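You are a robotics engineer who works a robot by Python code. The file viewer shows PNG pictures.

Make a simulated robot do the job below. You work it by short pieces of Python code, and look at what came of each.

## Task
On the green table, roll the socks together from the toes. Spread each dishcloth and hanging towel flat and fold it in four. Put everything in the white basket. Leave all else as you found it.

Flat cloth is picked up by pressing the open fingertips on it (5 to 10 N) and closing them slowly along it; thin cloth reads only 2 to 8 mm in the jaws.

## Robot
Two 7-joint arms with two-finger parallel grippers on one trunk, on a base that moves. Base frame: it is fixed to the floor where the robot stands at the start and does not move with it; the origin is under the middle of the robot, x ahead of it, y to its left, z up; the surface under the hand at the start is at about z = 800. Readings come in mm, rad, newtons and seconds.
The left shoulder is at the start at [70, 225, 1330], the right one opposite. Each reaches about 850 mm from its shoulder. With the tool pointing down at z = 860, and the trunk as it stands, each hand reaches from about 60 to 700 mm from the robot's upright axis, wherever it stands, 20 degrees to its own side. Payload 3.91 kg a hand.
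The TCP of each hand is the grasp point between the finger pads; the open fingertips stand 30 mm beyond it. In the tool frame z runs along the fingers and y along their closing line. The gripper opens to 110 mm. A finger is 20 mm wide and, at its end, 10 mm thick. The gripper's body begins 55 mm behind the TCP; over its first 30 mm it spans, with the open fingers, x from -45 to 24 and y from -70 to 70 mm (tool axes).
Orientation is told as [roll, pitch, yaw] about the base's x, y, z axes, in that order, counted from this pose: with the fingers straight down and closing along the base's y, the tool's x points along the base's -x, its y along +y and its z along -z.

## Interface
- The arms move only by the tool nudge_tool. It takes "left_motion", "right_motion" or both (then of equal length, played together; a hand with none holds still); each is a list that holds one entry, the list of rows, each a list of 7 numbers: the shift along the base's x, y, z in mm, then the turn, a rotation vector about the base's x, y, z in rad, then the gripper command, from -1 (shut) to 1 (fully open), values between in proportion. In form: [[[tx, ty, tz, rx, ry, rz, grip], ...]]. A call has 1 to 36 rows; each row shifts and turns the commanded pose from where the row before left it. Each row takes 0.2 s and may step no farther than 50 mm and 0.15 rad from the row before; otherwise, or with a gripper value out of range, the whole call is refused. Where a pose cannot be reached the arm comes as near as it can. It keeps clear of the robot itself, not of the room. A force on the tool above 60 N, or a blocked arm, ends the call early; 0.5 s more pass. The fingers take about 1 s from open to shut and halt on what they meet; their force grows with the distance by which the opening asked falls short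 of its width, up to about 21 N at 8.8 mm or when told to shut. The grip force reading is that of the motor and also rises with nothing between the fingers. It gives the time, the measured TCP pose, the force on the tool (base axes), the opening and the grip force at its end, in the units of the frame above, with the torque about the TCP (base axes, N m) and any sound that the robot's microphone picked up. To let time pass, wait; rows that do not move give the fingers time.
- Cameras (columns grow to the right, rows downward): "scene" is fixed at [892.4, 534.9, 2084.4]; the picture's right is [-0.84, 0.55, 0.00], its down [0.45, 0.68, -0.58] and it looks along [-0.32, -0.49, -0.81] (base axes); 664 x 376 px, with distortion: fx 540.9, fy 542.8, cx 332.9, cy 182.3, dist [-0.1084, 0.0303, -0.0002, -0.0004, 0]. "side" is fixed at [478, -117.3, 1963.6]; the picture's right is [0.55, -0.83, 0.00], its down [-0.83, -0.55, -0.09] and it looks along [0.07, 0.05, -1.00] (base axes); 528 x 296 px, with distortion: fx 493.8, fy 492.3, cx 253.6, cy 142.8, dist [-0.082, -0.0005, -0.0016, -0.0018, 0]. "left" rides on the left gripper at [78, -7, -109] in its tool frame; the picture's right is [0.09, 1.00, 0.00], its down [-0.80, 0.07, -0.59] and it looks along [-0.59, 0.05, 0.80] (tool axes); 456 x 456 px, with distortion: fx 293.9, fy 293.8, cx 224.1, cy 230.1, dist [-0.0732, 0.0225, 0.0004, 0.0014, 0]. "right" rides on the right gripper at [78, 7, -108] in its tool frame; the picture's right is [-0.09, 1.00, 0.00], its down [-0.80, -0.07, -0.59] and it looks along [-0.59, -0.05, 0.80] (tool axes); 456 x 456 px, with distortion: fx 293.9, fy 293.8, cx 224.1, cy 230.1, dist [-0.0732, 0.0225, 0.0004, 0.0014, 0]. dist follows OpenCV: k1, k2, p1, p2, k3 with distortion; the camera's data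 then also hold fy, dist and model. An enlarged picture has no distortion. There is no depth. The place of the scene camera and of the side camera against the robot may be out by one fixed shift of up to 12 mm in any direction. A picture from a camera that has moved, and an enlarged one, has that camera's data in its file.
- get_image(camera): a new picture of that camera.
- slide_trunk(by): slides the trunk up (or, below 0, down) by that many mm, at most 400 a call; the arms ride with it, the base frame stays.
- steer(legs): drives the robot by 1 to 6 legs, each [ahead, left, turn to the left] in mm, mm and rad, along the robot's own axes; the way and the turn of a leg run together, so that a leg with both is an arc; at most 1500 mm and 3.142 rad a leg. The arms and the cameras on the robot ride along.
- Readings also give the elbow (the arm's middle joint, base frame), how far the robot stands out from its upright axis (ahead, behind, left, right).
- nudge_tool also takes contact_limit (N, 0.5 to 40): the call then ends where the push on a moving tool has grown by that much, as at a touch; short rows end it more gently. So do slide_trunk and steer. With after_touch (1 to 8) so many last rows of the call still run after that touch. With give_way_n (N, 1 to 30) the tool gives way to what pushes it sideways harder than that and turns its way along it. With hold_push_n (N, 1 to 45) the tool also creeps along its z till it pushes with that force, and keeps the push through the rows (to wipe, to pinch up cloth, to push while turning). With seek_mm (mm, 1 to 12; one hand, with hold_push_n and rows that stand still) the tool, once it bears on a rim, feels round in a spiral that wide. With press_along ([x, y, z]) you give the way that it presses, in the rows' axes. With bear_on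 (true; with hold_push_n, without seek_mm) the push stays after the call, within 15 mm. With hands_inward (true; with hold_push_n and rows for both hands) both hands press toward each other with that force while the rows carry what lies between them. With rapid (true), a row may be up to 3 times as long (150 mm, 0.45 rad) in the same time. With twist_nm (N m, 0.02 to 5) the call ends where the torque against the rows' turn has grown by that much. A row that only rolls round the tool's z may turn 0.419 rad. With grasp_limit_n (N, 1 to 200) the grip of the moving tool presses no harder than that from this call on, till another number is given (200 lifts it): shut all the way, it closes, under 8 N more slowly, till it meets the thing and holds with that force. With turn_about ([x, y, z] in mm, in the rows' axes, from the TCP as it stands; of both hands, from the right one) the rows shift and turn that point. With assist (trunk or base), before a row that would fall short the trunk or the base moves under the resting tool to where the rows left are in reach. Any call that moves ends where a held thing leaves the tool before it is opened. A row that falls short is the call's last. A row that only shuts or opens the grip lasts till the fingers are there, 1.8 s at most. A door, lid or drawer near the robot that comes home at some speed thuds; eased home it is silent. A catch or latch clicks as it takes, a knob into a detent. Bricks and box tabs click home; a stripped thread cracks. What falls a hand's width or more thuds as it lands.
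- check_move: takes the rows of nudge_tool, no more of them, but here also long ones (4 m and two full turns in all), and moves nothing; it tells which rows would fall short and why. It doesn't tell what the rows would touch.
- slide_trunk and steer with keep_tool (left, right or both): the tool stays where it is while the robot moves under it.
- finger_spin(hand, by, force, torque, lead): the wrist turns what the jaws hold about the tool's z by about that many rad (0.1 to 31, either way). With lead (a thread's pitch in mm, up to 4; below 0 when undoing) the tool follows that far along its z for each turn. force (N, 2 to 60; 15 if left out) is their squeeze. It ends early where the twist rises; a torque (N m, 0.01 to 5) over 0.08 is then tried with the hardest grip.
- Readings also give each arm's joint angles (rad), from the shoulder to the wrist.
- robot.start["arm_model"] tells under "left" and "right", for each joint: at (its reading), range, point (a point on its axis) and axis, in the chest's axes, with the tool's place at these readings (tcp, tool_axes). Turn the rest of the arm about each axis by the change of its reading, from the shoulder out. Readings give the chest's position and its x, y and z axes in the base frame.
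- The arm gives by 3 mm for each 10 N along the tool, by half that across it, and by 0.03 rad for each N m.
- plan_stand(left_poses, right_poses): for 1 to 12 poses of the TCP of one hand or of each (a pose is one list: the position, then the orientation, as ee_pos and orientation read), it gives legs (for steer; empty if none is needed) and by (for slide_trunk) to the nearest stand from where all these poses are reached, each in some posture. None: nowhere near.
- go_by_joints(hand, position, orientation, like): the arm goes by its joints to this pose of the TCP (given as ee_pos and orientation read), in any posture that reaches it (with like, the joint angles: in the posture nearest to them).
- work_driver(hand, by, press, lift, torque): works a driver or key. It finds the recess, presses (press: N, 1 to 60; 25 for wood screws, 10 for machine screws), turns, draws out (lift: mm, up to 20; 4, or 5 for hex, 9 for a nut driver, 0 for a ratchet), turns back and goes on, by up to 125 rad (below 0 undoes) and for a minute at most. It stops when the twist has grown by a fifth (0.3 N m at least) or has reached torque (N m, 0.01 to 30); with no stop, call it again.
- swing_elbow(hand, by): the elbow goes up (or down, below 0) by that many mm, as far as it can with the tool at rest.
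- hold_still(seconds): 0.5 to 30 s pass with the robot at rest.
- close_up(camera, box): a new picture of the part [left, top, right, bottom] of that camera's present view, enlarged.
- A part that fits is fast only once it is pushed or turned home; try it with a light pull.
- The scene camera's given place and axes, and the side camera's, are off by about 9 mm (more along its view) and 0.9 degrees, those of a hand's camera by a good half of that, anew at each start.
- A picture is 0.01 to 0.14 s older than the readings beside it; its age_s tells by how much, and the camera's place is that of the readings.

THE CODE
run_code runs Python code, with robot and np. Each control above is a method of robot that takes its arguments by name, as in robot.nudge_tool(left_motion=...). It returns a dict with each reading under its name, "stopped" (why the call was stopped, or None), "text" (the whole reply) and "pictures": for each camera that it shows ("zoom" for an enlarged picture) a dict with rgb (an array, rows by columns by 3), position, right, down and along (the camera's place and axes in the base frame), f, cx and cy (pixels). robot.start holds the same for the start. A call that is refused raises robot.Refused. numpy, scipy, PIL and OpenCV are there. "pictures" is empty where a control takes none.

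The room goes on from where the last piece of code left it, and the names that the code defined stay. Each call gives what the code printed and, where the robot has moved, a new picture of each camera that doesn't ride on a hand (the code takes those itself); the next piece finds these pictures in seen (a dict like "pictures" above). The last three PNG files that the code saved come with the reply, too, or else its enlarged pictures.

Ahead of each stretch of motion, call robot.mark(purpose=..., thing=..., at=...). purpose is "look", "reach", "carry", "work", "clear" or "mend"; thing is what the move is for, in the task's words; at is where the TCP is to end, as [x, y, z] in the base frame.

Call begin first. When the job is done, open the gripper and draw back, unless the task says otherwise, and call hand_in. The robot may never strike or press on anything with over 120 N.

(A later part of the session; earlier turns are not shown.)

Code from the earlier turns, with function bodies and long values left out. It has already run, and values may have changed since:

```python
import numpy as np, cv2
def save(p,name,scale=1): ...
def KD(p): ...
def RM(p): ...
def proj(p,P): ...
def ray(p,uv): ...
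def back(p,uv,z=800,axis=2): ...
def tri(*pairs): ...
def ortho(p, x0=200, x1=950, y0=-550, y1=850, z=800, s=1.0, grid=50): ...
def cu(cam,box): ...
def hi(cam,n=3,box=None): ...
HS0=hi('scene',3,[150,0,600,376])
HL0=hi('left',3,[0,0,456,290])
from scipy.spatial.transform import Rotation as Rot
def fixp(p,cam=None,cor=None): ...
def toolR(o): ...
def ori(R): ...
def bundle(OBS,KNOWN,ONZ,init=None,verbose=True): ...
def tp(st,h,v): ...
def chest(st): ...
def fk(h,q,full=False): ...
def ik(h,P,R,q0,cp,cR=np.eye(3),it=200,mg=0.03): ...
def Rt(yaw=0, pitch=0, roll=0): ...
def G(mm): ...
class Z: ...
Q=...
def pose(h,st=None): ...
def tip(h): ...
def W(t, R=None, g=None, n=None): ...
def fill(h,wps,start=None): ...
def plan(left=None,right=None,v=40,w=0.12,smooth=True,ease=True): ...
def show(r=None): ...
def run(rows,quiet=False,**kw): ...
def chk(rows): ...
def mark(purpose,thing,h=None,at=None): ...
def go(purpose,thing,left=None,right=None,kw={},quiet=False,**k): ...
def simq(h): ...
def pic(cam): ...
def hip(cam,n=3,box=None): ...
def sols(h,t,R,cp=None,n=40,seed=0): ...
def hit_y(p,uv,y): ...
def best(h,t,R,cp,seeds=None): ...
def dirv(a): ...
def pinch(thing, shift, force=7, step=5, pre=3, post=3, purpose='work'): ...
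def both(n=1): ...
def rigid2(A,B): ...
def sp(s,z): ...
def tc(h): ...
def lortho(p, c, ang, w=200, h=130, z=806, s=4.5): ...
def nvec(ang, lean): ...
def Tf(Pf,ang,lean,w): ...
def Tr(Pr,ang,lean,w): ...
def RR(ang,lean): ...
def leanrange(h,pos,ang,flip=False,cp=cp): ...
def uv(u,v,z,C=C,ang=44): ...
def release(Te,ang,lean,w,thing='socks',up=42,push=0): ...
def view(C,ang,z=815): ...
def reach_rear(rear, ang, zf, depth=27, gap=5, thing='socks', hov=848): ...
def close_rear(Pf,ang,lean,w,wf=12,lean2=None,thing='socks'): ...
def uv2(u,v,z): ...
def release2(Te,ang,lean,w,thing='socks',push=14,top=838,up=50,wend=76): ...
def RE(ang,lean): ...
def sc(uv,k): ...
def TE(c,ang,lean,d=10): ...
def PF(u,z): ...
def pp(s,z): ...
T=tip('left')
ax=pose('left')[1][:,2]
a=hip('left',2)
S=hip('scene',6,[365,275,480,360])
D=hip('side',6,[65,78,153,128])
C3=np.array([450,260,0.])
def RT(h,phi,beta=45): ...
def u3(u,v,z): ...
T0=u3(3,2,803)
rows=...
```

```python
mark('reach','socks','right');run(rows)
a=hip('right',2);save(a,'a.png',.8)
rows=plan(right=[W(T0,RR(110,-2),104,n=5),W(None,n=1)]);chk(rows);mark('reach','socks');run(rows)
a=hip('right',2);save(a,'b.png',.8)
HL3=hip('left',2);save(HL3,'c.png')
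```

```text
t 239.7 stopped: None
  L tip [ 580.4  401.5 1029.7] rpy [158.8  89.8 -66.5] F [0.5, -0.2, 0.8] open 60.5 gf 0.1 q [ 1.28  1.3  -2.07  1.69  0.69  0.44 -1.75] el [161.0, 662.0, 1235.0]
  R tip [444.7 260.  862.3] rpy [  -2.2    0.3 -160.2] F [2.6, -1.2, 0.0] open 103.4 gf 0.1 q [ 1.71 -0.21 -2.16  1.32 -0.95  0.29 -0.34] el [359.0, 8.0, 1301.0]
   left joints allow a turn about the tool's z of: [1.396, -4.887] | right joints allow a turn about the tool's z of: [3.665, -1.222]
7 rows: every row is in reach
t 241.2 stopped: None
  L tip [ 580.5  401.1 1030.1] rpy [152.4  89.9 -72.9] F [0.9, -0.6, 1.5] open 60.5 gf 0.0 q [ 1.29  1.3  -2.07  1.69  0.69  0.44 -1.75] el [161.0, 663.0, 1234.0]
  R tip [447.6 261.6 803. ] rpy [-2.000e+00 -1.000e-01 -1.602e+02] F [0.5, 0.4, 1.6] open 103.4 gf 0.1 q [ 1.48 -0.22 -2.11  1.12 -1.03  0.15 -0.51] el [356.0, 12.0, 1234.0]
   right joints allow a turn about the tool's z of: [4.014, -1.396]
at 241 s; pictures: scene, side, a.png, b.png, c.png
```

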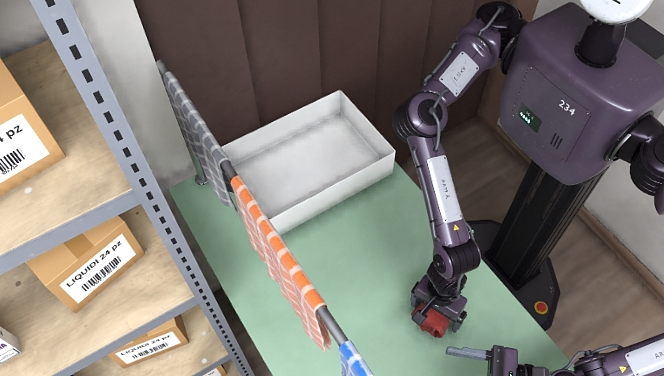

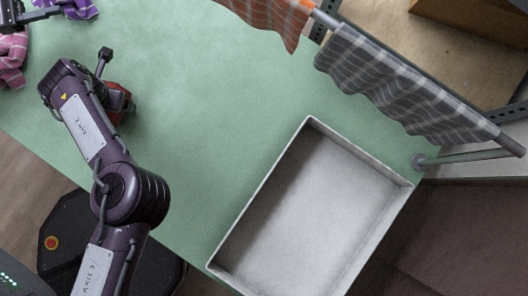

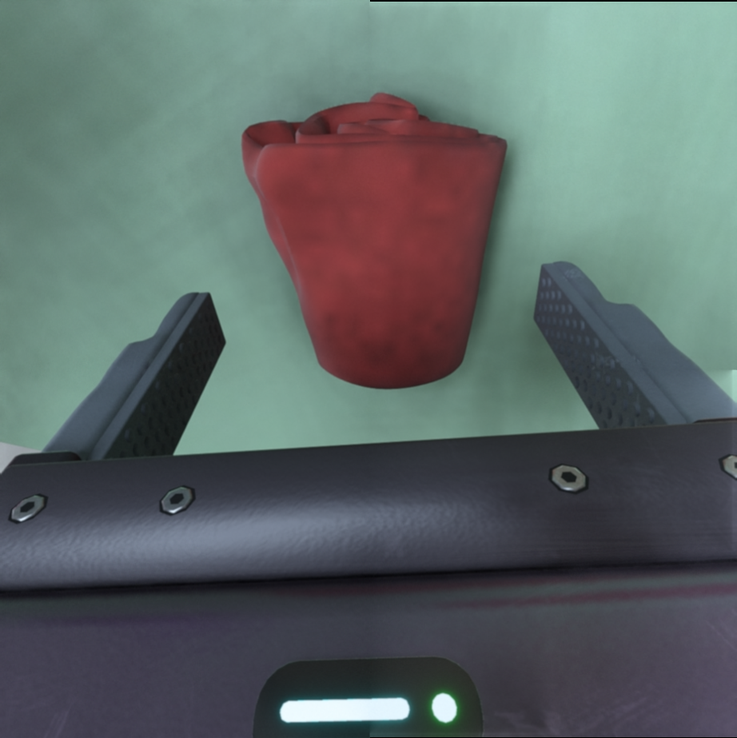

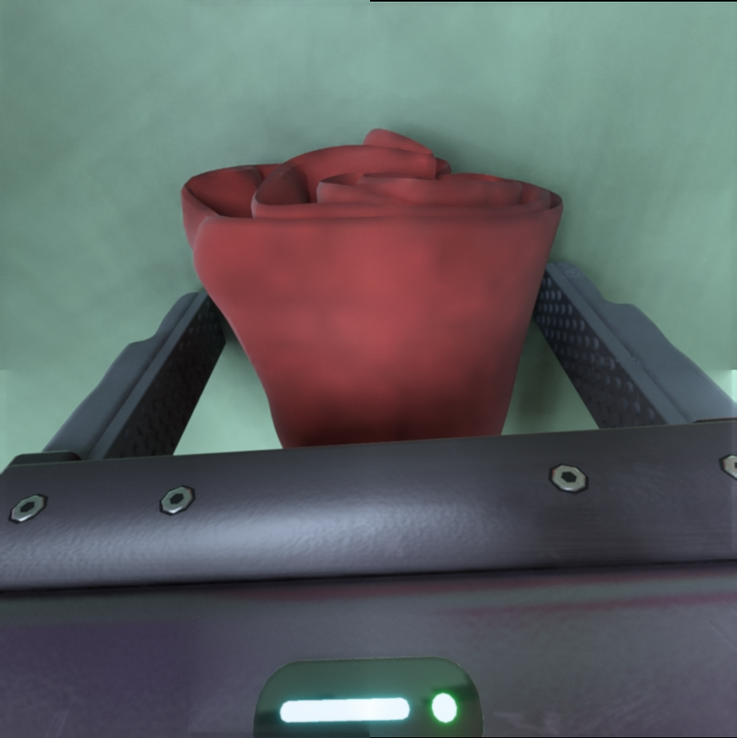

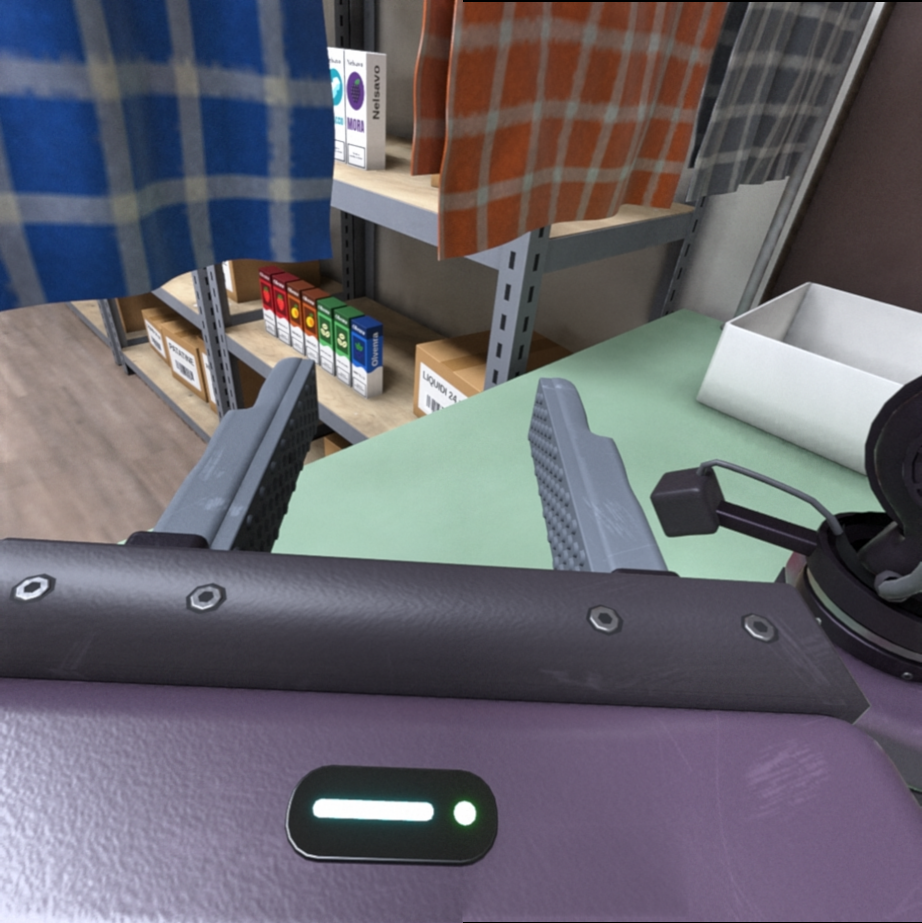

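```python
T1=T0.copy();T1[2]=801.3
go('work','socks',right=[W(T1,RR(110,0.5),88,n=2),W(None,None,22,n=7),W(None,n=2)],ease=False,smooth=False)
a=hip('right',2);save(a,'a.png',.8)
go('carry','socks',right=[W(T1+[0,-15,80],RR(105,-5),n=5)])
a=hip('right',2);save(a,'b.png',.8)
S=hip('scene',6,[375,270,485,350]);save(S,'c.png',1.)
```

```text
t 245.7 stopped: None
  L tip [ 580.5  401.3 1030.4] rpy [157.9  89.8 -67.4] F [1.6, -0.4, 1.8] open 60.5 gf 0.0 q [ 1.29  1.3  -2.07  1.69  0.69  0.44 -1.75] el [161.0, 663.0, 1234.0]
  R tip [446.5 262.1 801.7] rpy [   0.2    0.  -159.7] F [-0.8, -0.8, 3.4] open 24.3 gf 5.0 q [ 1.48 -0.26 -2.13  1.09 -1.05  0.15 -0.5 ] el [353.0, 23.0, 1234.0]
   right joints allow a turn about the tool's z of: [3.84, -1.047]
t 254.6 stopped: None
  L tip [ 580.4  401.3 1030.4] rpy [158.4  89.8 -66.9] F [1.5, 0.2, 2.4] open 60.5 gf 0.0 q [ 1.29  1.3  -2.07  1.69  0.69  0.44 -1.75] el [161.0, 663.0, 1234.0]
  R tip [447.2 247.5 881.5] rpy [-4.800e+00 -1.000e-01 -1.649e+02] F [1.2, 0.9, -0.4] open 23.8 gf 4.5 q [ 1.62 -0.06 -1.96  1.36 -1.12  0.16 -0.39] el [368.0, -36.0, 1277.0]
   right joints allow a turn about the tool's z of: [3.491, -2.793]
at 264 s; pictures: scene, side, a.png, b.png, c.png
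```

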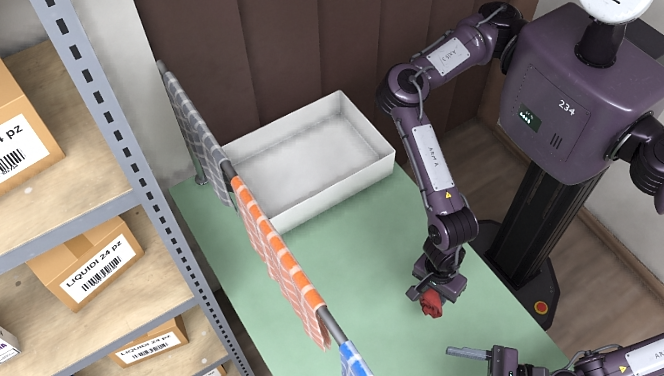

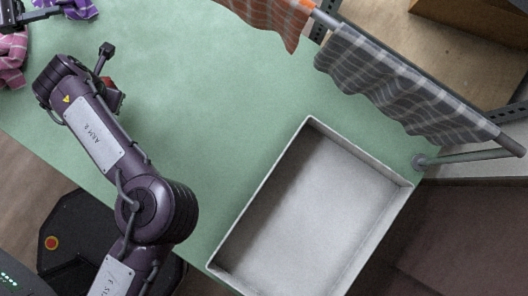

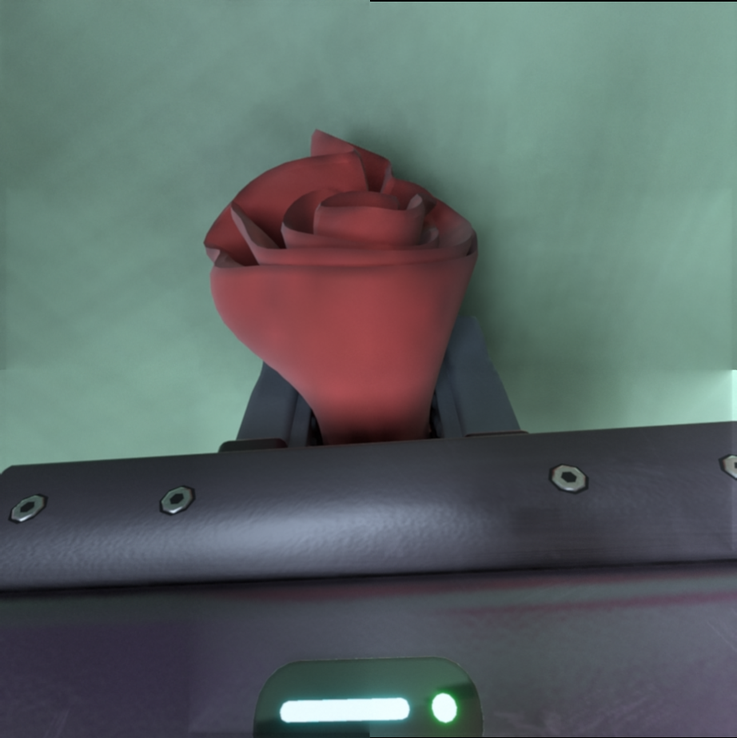

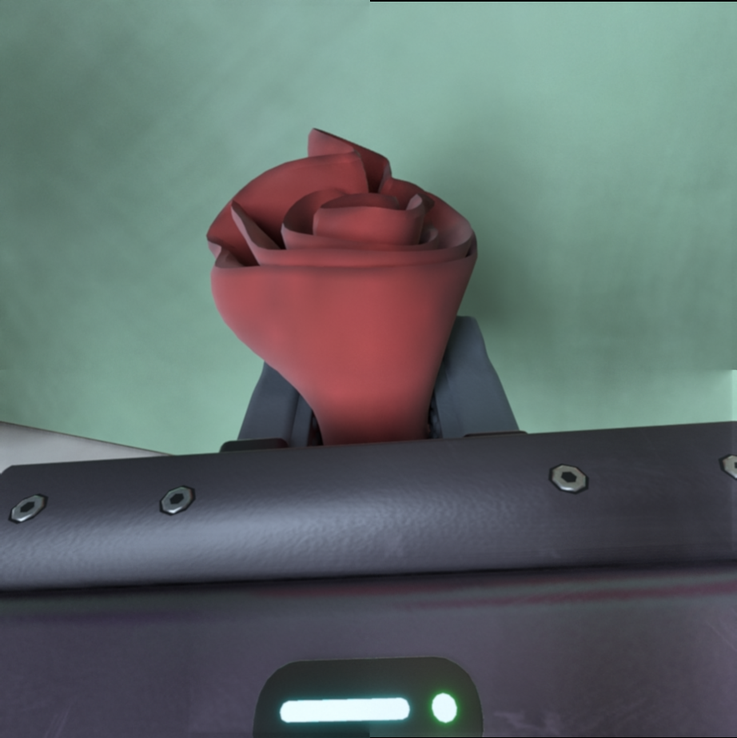

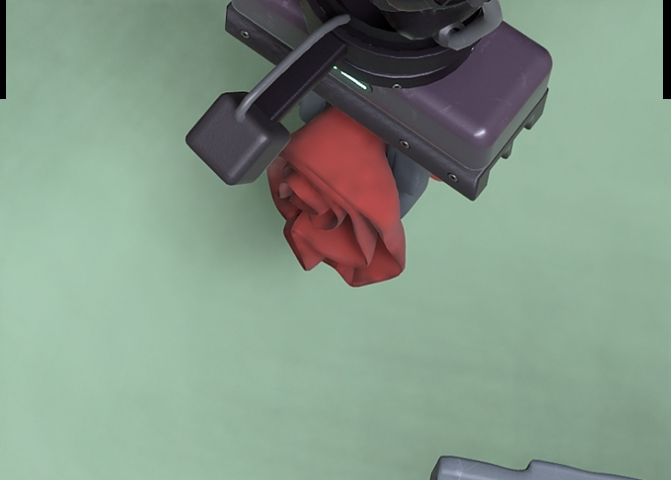

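```python
rows=plan(right=[W([420,60,950],RR(95,0)),W([360,-250,960],RR(90,6)),W([328,-345,900],RR(90,10)),W([326,-352,822],RR(90,12),n=3)]);chk(rows);simq('right')
mark('carry','socks');run(rows)
r=run({'right':[[0,0,-4,0,0,0,Q.g['right']]]*4},contact_limit=5)
a=pic('right');save(a,'a.png',1.6)
```

```text
20 rows: right hand would fall short: row 14, 15 (row 14: joint 3, 5 at its end (1 is at the shoulder); short by 19.0 mm and 0.017 rad; another posture of the arm reaches the last pose; with assist the robot looks for a place from which the rows are in reach)
right q [ 1.85  1.54 -2.42  1.81 -1.06 -0.32 -1.33] err 18.5 elbow [  96. -368. 1264.] wrist [ 326. -306. 1037.]
t 272.6 stopped: None
  L tip [ 580.8  400.3 1030.4] rpy [167.1  89.9 -58.1] F [0.9, 0.4, 2.1] open 60.5 gf 0.1 q [ 1.28  1.3  -2.06  1.68  0.69  0.44 -1.74] el [161.9, 662.0, 1234.0]
  R tip [ 358.9 -252.7  957.2] rpy [6.300e+00 1.000e-01 1.797e+02] F [0.2, -1.2, 0.7] open 23.5 gf 3.6 q [ 2.42  1.44 -2.55  2.1  -1.47 -0.08 -0.96] el [114.0, -368.0, 1296.0]
   right hand out of reach, approached as far as the arm can: row 14 (row 14: joint 3, 5 at its end (1 is at the shoulder); short by 19.0 mm and 0.017 rad) | right joints allow a turn about the tool's z of: [3.84, -1.92]
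t 274.3 stopped: None
  L tip [ 580.7  400.1 1030.6] rpy [171.2  89.9 -54.1] F [1.0, 0.3, 2.2] open 60.5 gf 0.1 q [ 1.29  1.3  -2.07  1.68  0.69  0.44 -1.74] el [161.9, 662.0, 1234.0]
  R tip [ 359.5 -252.6  941.3] rpy [6.200e+00 1.000e-01 1.797e+02] F [1.7, -1.6, 1.9] open 23.5 gf 4.0 q [ 2.3   1.44 -2.48  2.08 -1.43 -0.11 -0.97] el [117.0, -368.0, 1292.0]
   right joints allow a turn about the tool's z of: [3.84, -1.92]
at 275 s; pictures: scene, side, a.png
```

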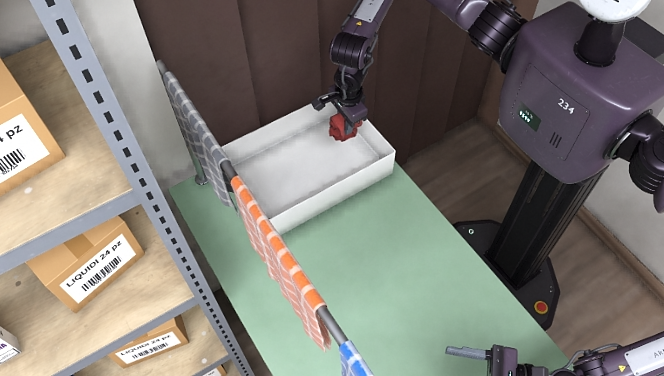

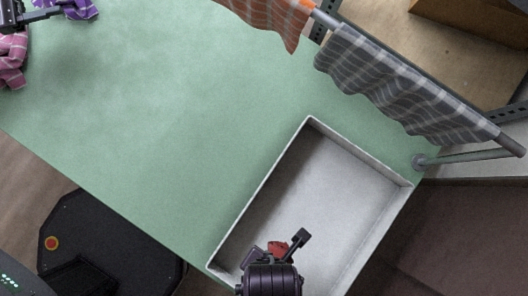

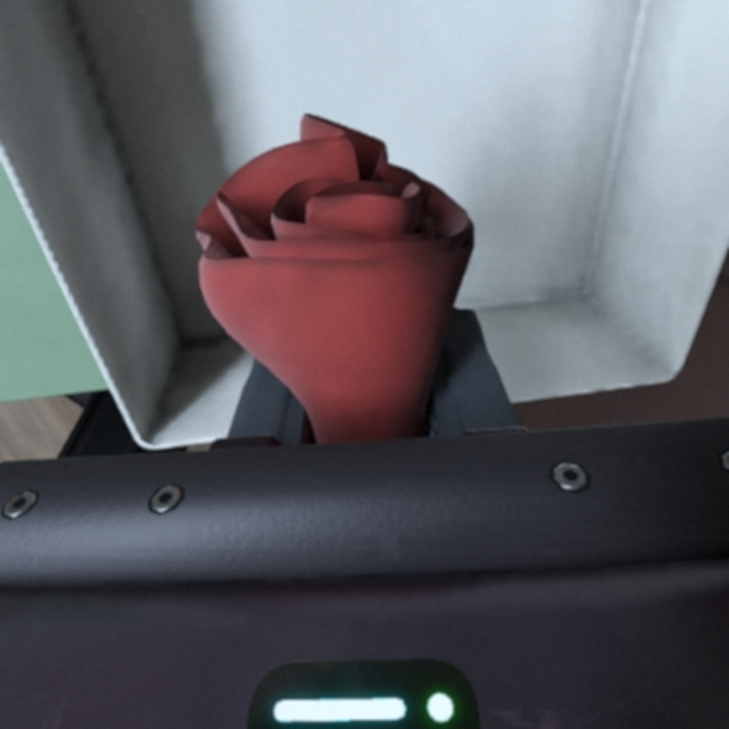

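```python
def ok(rows):
    r=chk(rows);return 'every row is in reach' in r['text']
def go(purpose,thing,left=None,right=None,kw={},quiet=False,**k):
    rows=plan(left,right,**k)
    if not ok(rows): raise RuntimeError('not in reach')
    mark(purpose,thing);return run(rows,quiet,**kw)
go('carry','socks',right=[W([342,-310,880],RR(90,8)),W([327,-351,824],RR(90,12),n=3)])
r=run({'right':[[0,0,-4,0,0,0,Q.g['right']]]*4},contact_limit=5)
a=pic('right');save(a,'a.png',1.6)
```

```text
7 rows: every row is in reach
t 282.5 stopped: None
  L tip [ 580.7  399.8 1030.9] rpy [-178.9   89.9  -44.1] F [0.5, 1.0, 1.4] open 60.5 gf 0.0 q [ 1.29  1.3  -2.06  1.69  0.68  0.44 -1.74] el [161.0, 663.0, 1232.0]
  R tip [ 326.3 -351.3  823.4] rpy [ 1.200e+01 -1.000e-01 -1.798e+02] F [-1.3, 0.7, 2.9] open 23.5 gf 3.7 q [ 2.02  1.56 -2.57  1.84 -1.09 -0.34 -1.32] el [90.0, -371.0, 1259.0]
   right joints allow a turn about the tool's z of: [4.189, -1.571]
t 284.0 stopped: stopped in row 4 (right hand): the force on the tool changed by as much as was asked; the commanded pose now lies on the row's line, as far along as the tool got
  L tip [ 580.7  400.  1030.5] rpy [167.4  89.9 -57.9] F [-0.2, 0.7, 2.2] open 60.5 gf 0.0 q [ 1.29  1.3  -2.06  1.69  0.68  0.44 -1.74] el [161.0, 663.0, 1232.0]
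  R tip [ 326.9 -350.9  812.4] rpy [ 1.200e+01 -1.000e-01 -1.798e+02] F [-1.9, 0.9, 2.3] open 23.5 gf 3.8 q [ 1.97  1.52 -2.57  1.82 -1.03 -0.32 -1.31] el [100.0, -371.0, 1263.0]
   right joints allow a turn about the tool's z of: [4.189, -1.571] | stopped in row 4 (right hand): the force on the tool changed by as much as was asked; the commanded pose now lies on the row's line, as far along as the tool got
at 284 s; pictures: scene, side, a.png
```

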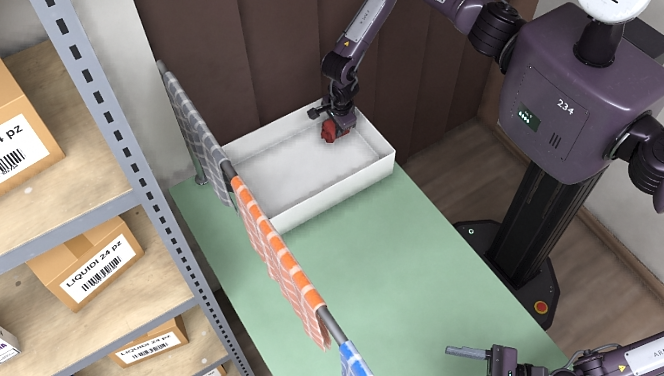

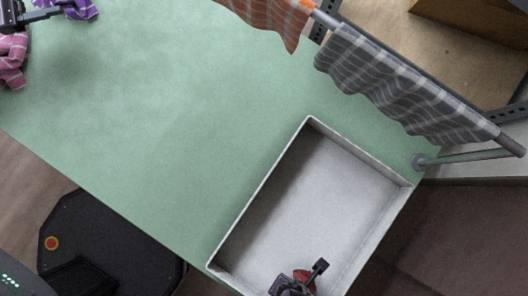

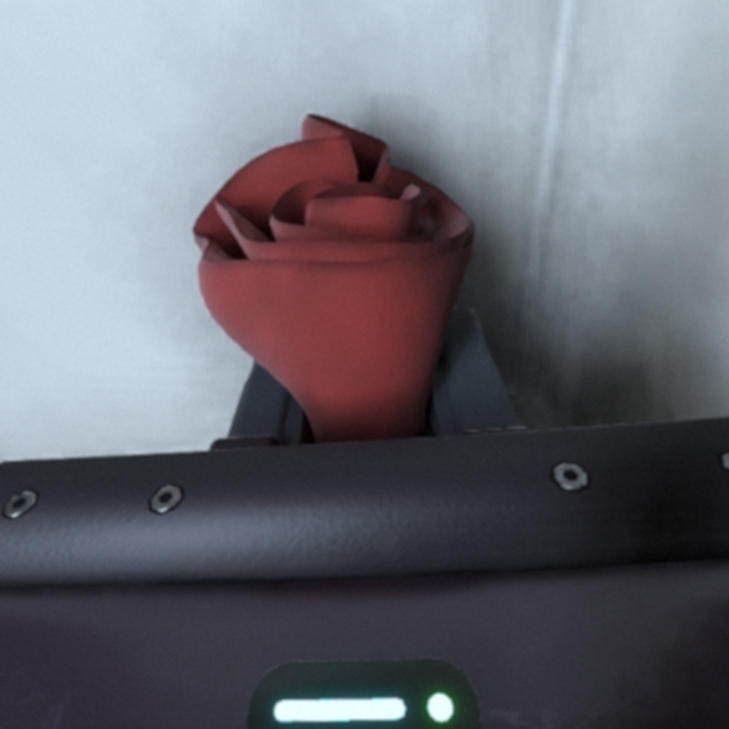

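```python
go('clear','socks',right=[W([327,-350,815],RR(90,10),50,n=4),W([327,-347,818],RR(90,9),78,n=3),W(None,n=1),W([335,-335,885],RR(90,4),78,n=4)],ease=False)
a=hip('right',2);save(a,'a.png',.8)
S=hip('scene',6,[290,95,400,170]);save(S,'b.png',1.2)
```

```text
12 rows: every row is in reach
t 286.9 stopped: None
  L tip [ 581.   399.9 1030.5] rpy [168.9  89.9 -56.4] F [-0.5, -0.1, 2.5] open 60.5 gf 0.2 q [ 1.29  1.3  -2.06  1.68  0.69  0.44 -1.74] el [161.0, 663.0, 1233.0]
  R tip [ 334.7 -335.3  884.4] rpy [   4.1   -0.2 -180. ] F [0.8, -1.3, 1.4] open 78.0 gf 0.1 q [ 1.83  1.66 -2.11  1.88 -1.32 -0.18 -1.36] el [64.0, -372.0, 1257.0]
   right joints allow a turn about the tool's z of: [4.363, -1.571]
at 287 s; pictures: scene, side, a.png, b.png
```

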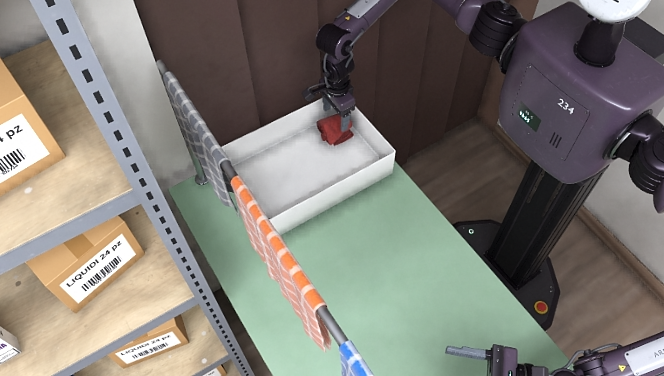

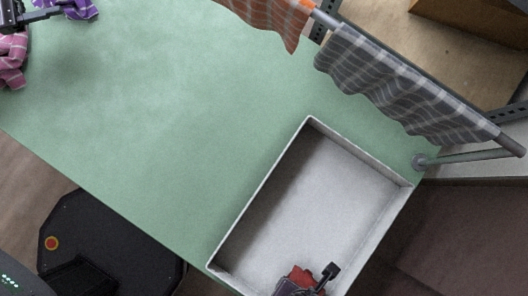

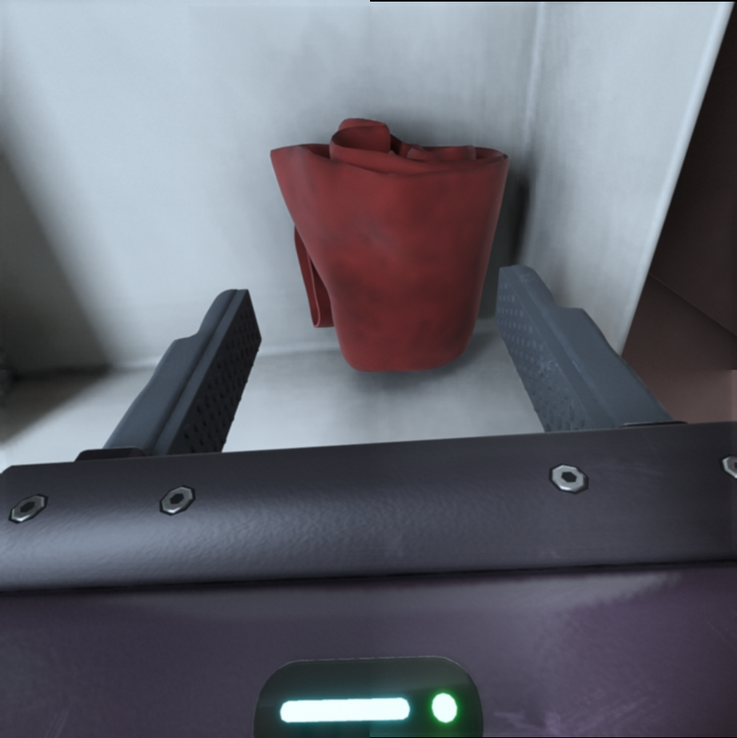

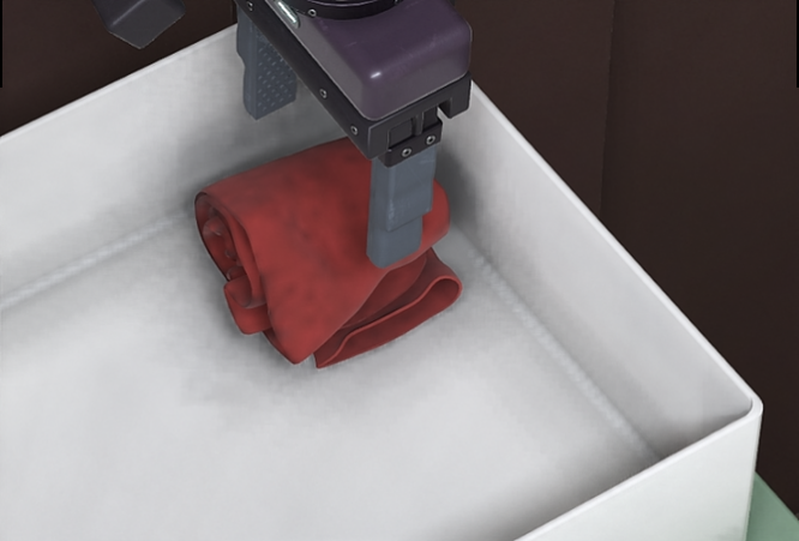

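```python
go('reach','orange towel',right=[W([420,-260,960],Rt(180,-20,-5),60),W([560,-160,1020],RT('right',30),54),W([640,-125,1028],RT('right',0),54)])
HR3=hip('right',2);save(HR3,'a.png')
DS=hip('side',4,[190,0,340,100]);save(DS,'b.png')
print(back(HL3,[(439,259),(470,254),(500,243),(530,232),(560,222)],1010).round(0))
print(tri((HL3,(439,259)),(fixp(HL0),(797,741)),(fixp(HS0),(546,1040))))
```

```text
17 rows: every row is in reach
t 291.2 stopped: None
  L tip [ 580.5  400.1 1030.7] rpy [176.4  89.9 -48.8] F [0.7, 0.1, 2.9] open 60.5 gf 0.0 q [ 1.29  1.3  -2.06  1.69  0.69  0.44 -1.74] el [160.0, 663.0, 1233.0]
  R tip [ 639.4 -125.1 1027.8] rpy [-173.3   89.8   52. ] F [1.9, -3.7, 1.2] open 54.0 gf 0.2 q [ 1.33  1.13 -2.12  1.38  0.79  0.5  -1.54] el [206.0, -336.0, 1225.0]
   right joints allow a turn about the tool's z of: [4.887, -1.571]
[[ 728.  250. 1010.]
 [ 726.  224. 1010.]
 [ 734.  185. 1010.]
 [ 744.  140. 1010.]
 [ 753.   89. 1010.]]
(array([ 732.1,  243.8, 1008.5]), [1.6, 0.6, 1.6])
at 291 s; pictures: scene, side, a.png, b.png
```

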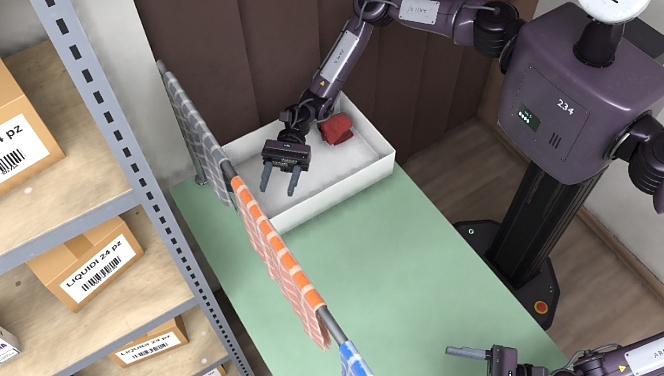

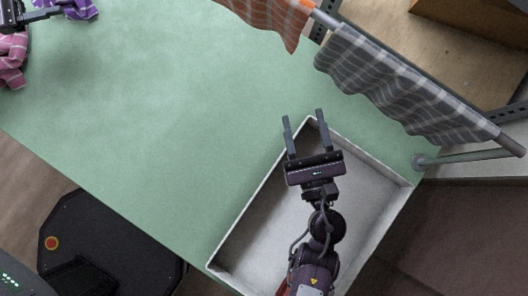

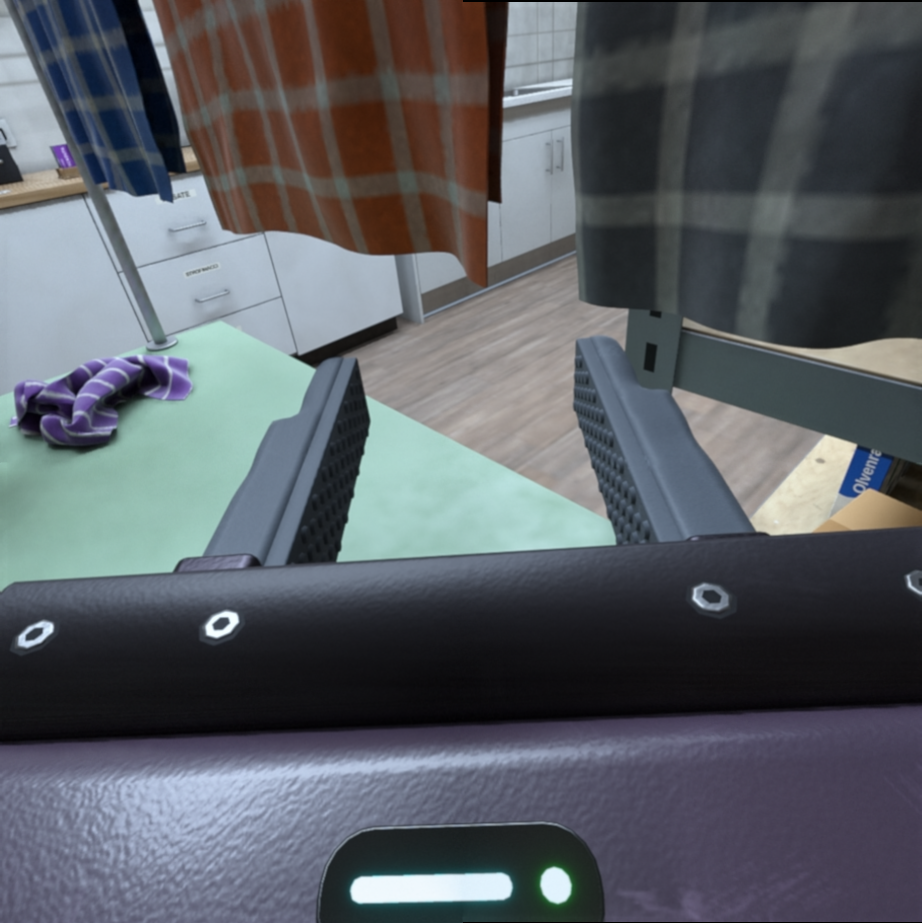

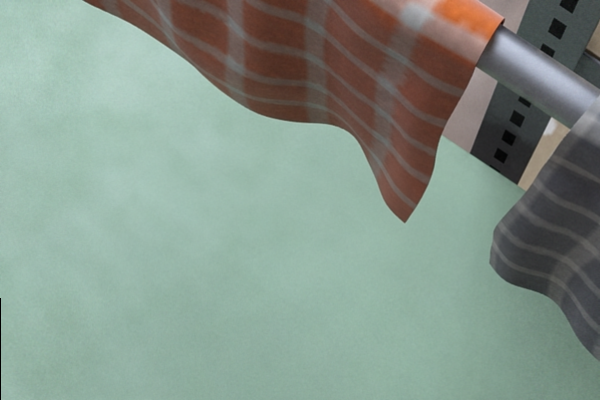

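```python
cr,e=tri((HR3,(486,287)),(DS,(405,222)),(fixp(HL0),(311,706)));print(cr,e)
cl,e=tri((HL3,(439,259)),(HR3,(222,232)),(fixp(HL0),(797,741)),(fixp(HS0),(546,1040)));print(cl,e)
print('blue R',tri((HL3,(331,260)),(HR3,(168,201)),(fixp(HL0),(935,761))))
print('gray L',tri((HR3,(580,301)),(DS,(492,262))))
aL=RT('left',0)[:,2];aR=RT('right',0)[:,2]
nL=np.array([.707,.707,0]);nR=np.array([.707,-.707,0])  # toward the far finger
TL=cl+22*aL-8*nL+[0,0,13];TR=cr+22*aR-3*nR+[0,0,13]
print(TL,TR)
go('reach','orange towel',left=[W(TL-75*aL,None,56),W(TL,None,56,n=4)],right=[W(TR-70*aR,None,46),W(TR,None,46,n=4)])
both(2)
DS=hip('side',4,[190,0,340,100]);save(DS,'b.png')
S=hip('scene',6,[290,300,400,376]);save(S,'c.png',1.)
```

```text
[ 726.2  -46.5 1013.2] [0.6, 0.4, 0.7]
[ 732.7  243.2 1006.4] [1.8, 2.6, 1.4, 2.4]
blue R (array([ 730.3,  327.1, 1020.5]), [0.8, 0.9, 1.0])
gray L (array([ 732.8,  -92.4, 1013. ]), [0.6, 0.6])
[ 742.60034919  221.98765081 1019.4       ] [ 739.63534919  -28.82265081 1026.2       ]
10 rows: every row is in reach
t 294.3 stopped: None
  L tip [ 742.5  222.4 1019. ] rpy [168.5  89.9 -56.8] F [1.3, 0.0, 0.7] open 57.5 gf 0.0 q [ 1.24  0.61 -1.89  1.14  0.57  0.23 -1.62] el [310.0, 535.0, 1178.0]
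  R tip [ 740.1  -28.9 1026.4] rpy [-136.8   89.8   88.5] F [2.4, -2.8, 2.6] open 45.9 gf 0.2 q [ 1.28  0.77 -1.98  1.08  0.69  0.4  -1.48] el [287.0, -267.0, 1195.0]
   left joints allow a turn about the tool's z of: [1.745, -6.283] | right joints allow a turn about the tool's z of: [6.283, -1.92]
at 294 s; pictures: scene, side, hands.png, b.png, c.png
```

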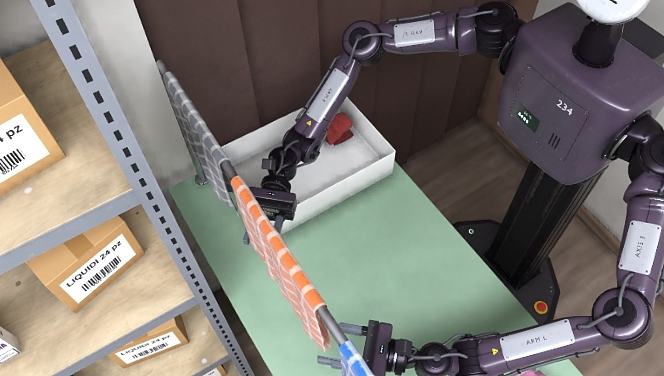

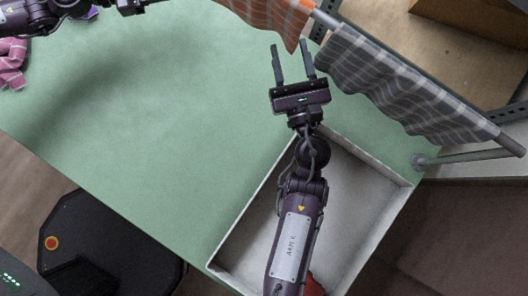

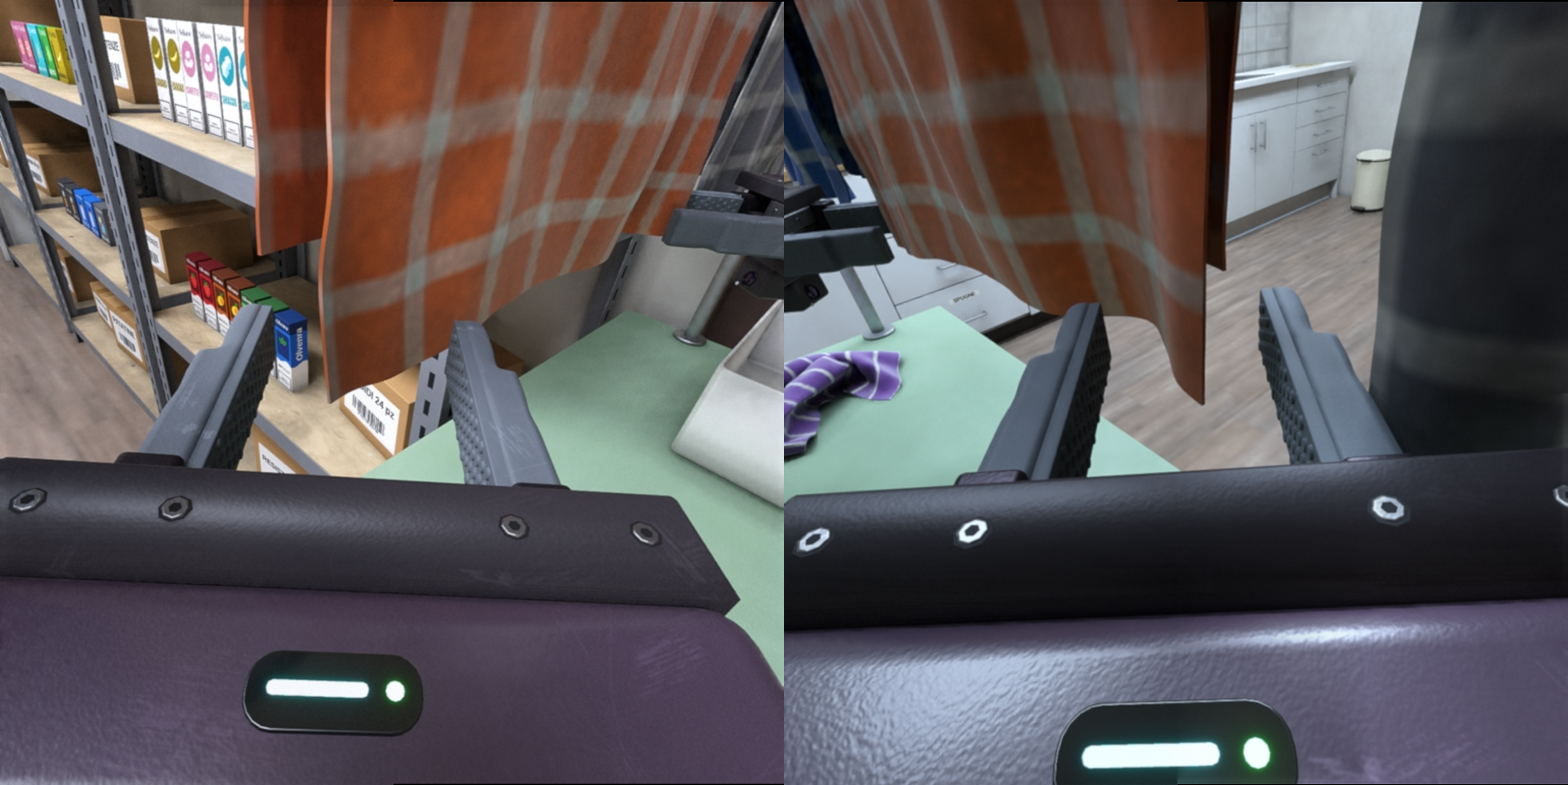

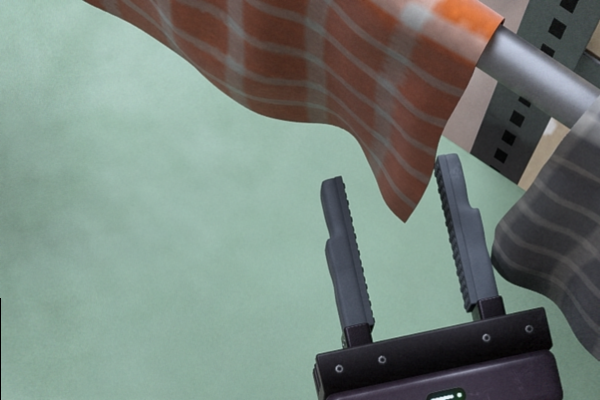

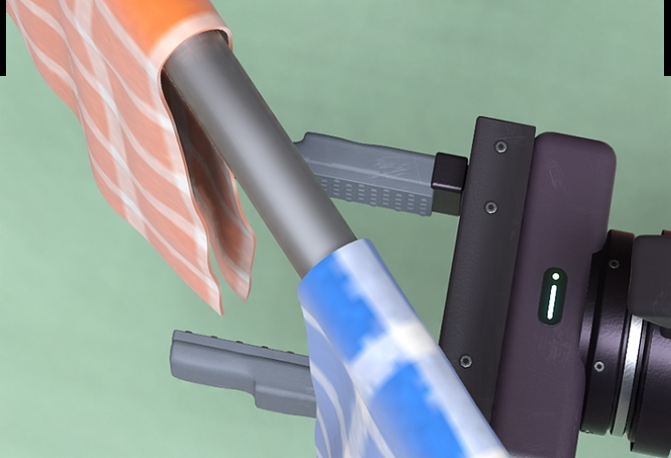

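```python
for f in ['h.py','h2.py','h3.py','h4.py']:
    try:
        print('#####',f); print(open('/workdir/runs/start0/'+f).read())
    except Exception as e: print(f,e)
print(tip('left'),tip('right'))
s=pic('scene'); save(s,'scene.png',2)
```

```text
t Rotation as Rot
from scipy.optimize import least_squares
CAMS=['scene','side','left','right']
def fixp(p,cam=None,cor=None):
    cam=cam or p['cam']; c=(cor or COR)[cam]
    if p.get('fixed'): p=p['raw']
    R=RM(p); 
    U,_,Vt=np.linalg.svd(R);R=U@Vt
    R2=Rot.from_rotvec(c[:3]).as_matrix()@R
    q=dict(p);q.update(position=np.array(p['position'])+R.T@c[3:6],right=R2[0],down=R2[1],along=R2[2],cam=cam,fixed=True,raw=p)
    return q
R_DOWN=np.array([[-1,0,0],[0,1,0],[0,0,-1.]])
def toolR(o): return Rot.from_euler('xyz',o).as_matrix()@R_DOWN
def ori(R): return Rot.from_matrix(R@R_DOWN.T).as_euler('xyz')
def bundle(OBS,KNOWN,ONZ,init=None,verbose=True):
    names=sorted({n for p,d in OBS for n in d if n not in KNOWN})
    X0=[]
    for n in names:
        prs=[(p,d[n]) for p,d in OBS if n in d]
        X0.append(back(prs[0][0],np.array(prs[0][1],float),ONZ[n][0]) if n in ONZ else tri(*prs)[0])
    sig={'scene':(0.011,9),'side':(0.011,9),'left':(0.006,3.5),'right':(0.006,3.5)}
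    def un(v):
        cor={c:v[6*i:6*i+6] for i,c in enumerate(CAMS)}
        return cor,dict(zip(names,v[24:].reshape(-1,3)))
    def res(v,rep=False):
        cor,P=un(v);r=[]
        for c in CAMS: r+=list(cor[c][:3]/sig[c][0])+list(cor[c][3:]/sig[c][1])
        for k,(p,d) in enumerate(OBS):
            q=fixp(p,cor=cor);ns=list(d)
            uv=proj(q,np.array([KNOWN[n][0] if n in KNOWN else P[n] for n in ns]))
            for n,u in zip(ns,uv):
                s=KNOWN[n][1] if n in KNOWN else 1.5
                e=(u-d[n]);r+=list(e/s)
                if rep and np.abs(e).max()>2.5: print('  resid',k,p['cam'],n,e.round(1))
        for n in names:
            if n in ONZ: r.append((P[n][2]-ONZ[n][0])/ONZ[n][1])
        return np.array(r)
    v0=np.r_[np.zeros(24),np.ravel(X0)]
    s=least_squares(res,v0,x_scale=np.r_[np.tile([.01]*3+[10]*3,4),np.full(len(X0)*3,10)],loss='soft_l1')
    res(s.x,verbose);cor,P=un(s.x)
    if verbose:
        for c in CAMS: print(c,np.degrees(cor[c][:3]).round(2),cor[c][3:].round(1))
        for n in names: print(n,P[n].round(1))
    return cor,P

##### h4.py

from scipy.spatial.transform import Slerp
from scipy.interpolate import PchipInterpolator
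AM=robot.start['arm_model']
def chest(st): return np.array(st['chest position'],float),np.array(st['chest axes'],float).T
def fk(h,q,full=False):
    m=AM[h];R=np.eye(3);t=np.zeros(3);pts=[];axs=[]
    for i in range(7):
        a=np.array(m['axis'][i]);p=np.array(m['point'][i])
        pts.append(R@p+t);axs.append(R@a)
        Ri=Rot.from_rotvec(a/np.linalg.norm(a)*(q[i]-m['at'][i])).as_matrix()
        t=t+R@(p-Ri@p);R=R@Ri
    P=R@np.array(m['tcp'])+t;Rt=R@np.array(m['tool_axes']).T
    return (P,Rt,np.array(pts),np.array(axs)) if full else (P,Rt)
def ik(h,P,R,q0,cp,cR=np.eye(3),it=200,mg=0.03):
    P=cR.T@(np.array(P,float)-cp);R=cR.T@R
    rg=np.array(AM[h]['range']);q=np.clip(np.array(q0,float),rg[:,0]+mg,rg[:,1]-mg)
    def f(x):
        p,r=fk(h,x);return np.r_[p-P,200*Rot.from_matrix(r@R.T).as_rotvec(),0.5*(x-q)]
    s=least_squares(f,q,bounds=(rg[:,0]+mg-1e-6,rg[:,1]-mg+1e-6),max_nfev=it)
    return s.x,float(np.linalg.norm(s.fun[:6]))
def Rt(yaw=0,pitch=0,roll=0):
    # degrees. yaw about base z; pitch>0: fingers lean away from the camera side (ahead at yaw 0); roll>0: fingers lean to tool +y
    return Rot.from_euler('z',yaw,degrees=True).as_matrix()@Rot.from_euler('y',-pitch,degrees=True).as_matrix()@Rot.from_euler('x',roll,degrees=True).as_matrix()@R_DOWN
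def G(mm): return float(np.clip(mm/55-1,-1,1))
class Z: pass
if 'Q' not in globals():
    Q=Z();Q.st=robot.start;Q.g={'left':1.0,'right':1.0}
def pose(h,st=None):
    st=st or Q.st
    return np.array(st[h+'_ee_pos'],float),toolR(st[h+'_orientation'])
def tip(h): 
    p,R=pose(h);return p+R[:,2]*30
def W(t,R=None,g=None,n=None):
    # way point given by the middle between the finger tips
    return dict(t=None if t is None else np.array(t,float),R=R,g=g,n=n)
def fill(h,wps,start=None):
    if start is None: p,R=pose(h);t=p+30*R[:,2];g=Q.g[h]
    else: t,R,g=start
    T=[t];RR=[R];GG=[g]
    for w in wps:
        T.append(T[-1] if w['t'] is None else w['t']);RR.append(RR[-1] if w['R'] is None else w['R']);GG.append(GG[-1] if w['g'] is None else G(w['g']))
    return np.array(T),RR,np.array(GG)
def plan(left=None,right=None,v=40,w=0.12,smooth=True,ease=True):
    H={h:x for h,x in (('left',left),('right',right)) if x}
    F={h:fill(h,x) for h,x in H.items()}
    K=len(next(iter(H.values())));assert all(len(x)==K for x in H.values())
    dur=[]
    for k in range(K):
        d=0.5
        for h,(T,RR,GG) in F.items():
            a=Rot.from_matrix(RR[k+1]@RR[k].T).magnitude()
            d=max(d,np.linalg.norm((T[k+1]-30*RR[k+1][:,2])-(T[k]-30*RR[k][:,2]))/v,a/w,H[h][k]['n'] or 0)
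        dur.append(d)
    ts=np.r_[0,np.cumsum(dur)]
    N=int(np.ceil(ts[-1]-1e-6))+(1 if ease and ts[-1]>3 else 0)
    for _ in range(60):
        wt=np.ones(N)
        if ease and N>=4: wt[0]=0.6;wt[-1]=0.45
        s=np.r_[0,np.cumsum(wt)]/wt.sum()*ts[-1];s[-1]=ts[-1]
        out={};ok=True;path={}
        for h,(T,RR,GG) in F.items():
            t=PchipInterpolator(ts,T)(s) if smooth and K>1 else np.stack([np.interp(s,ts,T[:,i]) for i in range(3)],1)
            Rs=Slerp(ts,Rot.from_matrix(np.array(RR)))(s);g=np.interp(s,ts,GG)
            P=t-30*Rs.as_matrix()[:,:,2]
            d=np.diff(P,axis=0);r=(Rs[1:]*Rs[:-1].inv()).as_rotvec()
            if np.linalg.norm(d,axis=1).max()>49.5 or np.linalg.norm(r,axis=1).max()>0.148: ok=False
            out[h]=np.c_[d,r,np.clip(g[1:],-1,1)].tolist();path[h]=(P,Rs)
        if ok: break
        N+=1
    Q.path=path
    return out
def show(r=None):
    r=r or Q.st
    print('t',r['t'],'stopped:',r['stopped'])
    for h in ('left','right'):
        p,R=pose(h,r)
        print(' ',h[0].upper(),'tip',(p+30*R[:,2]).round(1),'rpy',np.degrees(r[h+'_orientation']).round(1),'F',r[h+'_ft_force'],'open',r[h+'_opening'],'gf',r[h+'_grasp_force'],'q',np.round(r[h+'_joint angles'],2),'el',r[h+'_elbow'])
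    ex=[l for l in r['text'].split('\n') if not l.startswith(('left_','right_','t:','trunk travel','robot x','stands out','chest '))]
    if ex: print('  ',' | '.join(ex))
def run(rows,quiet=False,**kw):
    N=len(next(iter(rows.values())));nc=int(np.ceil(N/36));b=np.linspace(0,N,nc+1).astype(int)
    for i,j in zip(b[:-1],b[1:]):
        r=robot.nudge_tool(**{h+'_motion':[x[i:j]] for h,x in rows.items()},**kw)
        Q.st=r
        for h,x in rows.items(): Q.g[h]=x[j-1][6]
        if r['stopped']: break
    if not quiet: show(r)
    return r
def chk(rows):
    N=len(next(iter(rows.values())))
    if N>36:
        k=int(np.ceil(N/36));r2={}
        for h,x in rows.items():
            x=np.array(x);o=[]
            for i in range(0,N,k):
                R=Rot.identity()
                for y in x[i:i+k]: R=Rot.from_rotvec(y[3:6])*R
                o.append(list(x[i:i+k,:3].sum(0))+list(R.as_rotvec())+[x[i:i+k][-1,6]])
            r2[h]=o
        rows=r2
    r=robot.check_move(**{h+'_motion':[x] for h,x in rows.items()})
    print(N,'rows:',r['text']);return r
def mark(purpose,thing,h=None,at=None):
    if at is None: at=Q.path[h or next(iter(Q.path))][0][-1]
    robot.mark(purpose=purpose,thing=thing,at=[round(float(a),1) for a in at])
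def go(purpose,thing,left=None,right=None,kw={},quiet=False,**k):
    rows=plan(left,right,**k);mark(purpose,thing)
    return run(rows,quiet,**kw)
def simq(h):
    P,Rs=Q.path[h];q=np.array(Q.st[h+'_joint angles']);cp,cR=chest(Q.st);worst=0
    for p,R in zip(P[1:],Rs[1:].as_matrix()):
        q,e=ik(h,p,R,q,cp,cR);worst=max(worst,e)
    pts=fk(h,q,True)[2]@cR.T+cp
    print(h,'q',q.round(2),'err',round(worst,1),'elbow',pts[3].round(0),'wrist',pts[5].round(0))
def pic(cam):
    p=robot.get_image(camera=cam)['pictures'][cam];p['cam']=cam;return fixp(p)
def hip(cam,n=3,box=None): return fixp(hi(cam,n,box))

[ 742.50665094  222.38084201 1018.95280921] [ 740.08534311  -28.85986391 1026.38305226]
at 294 s; pictures: scene.png
```

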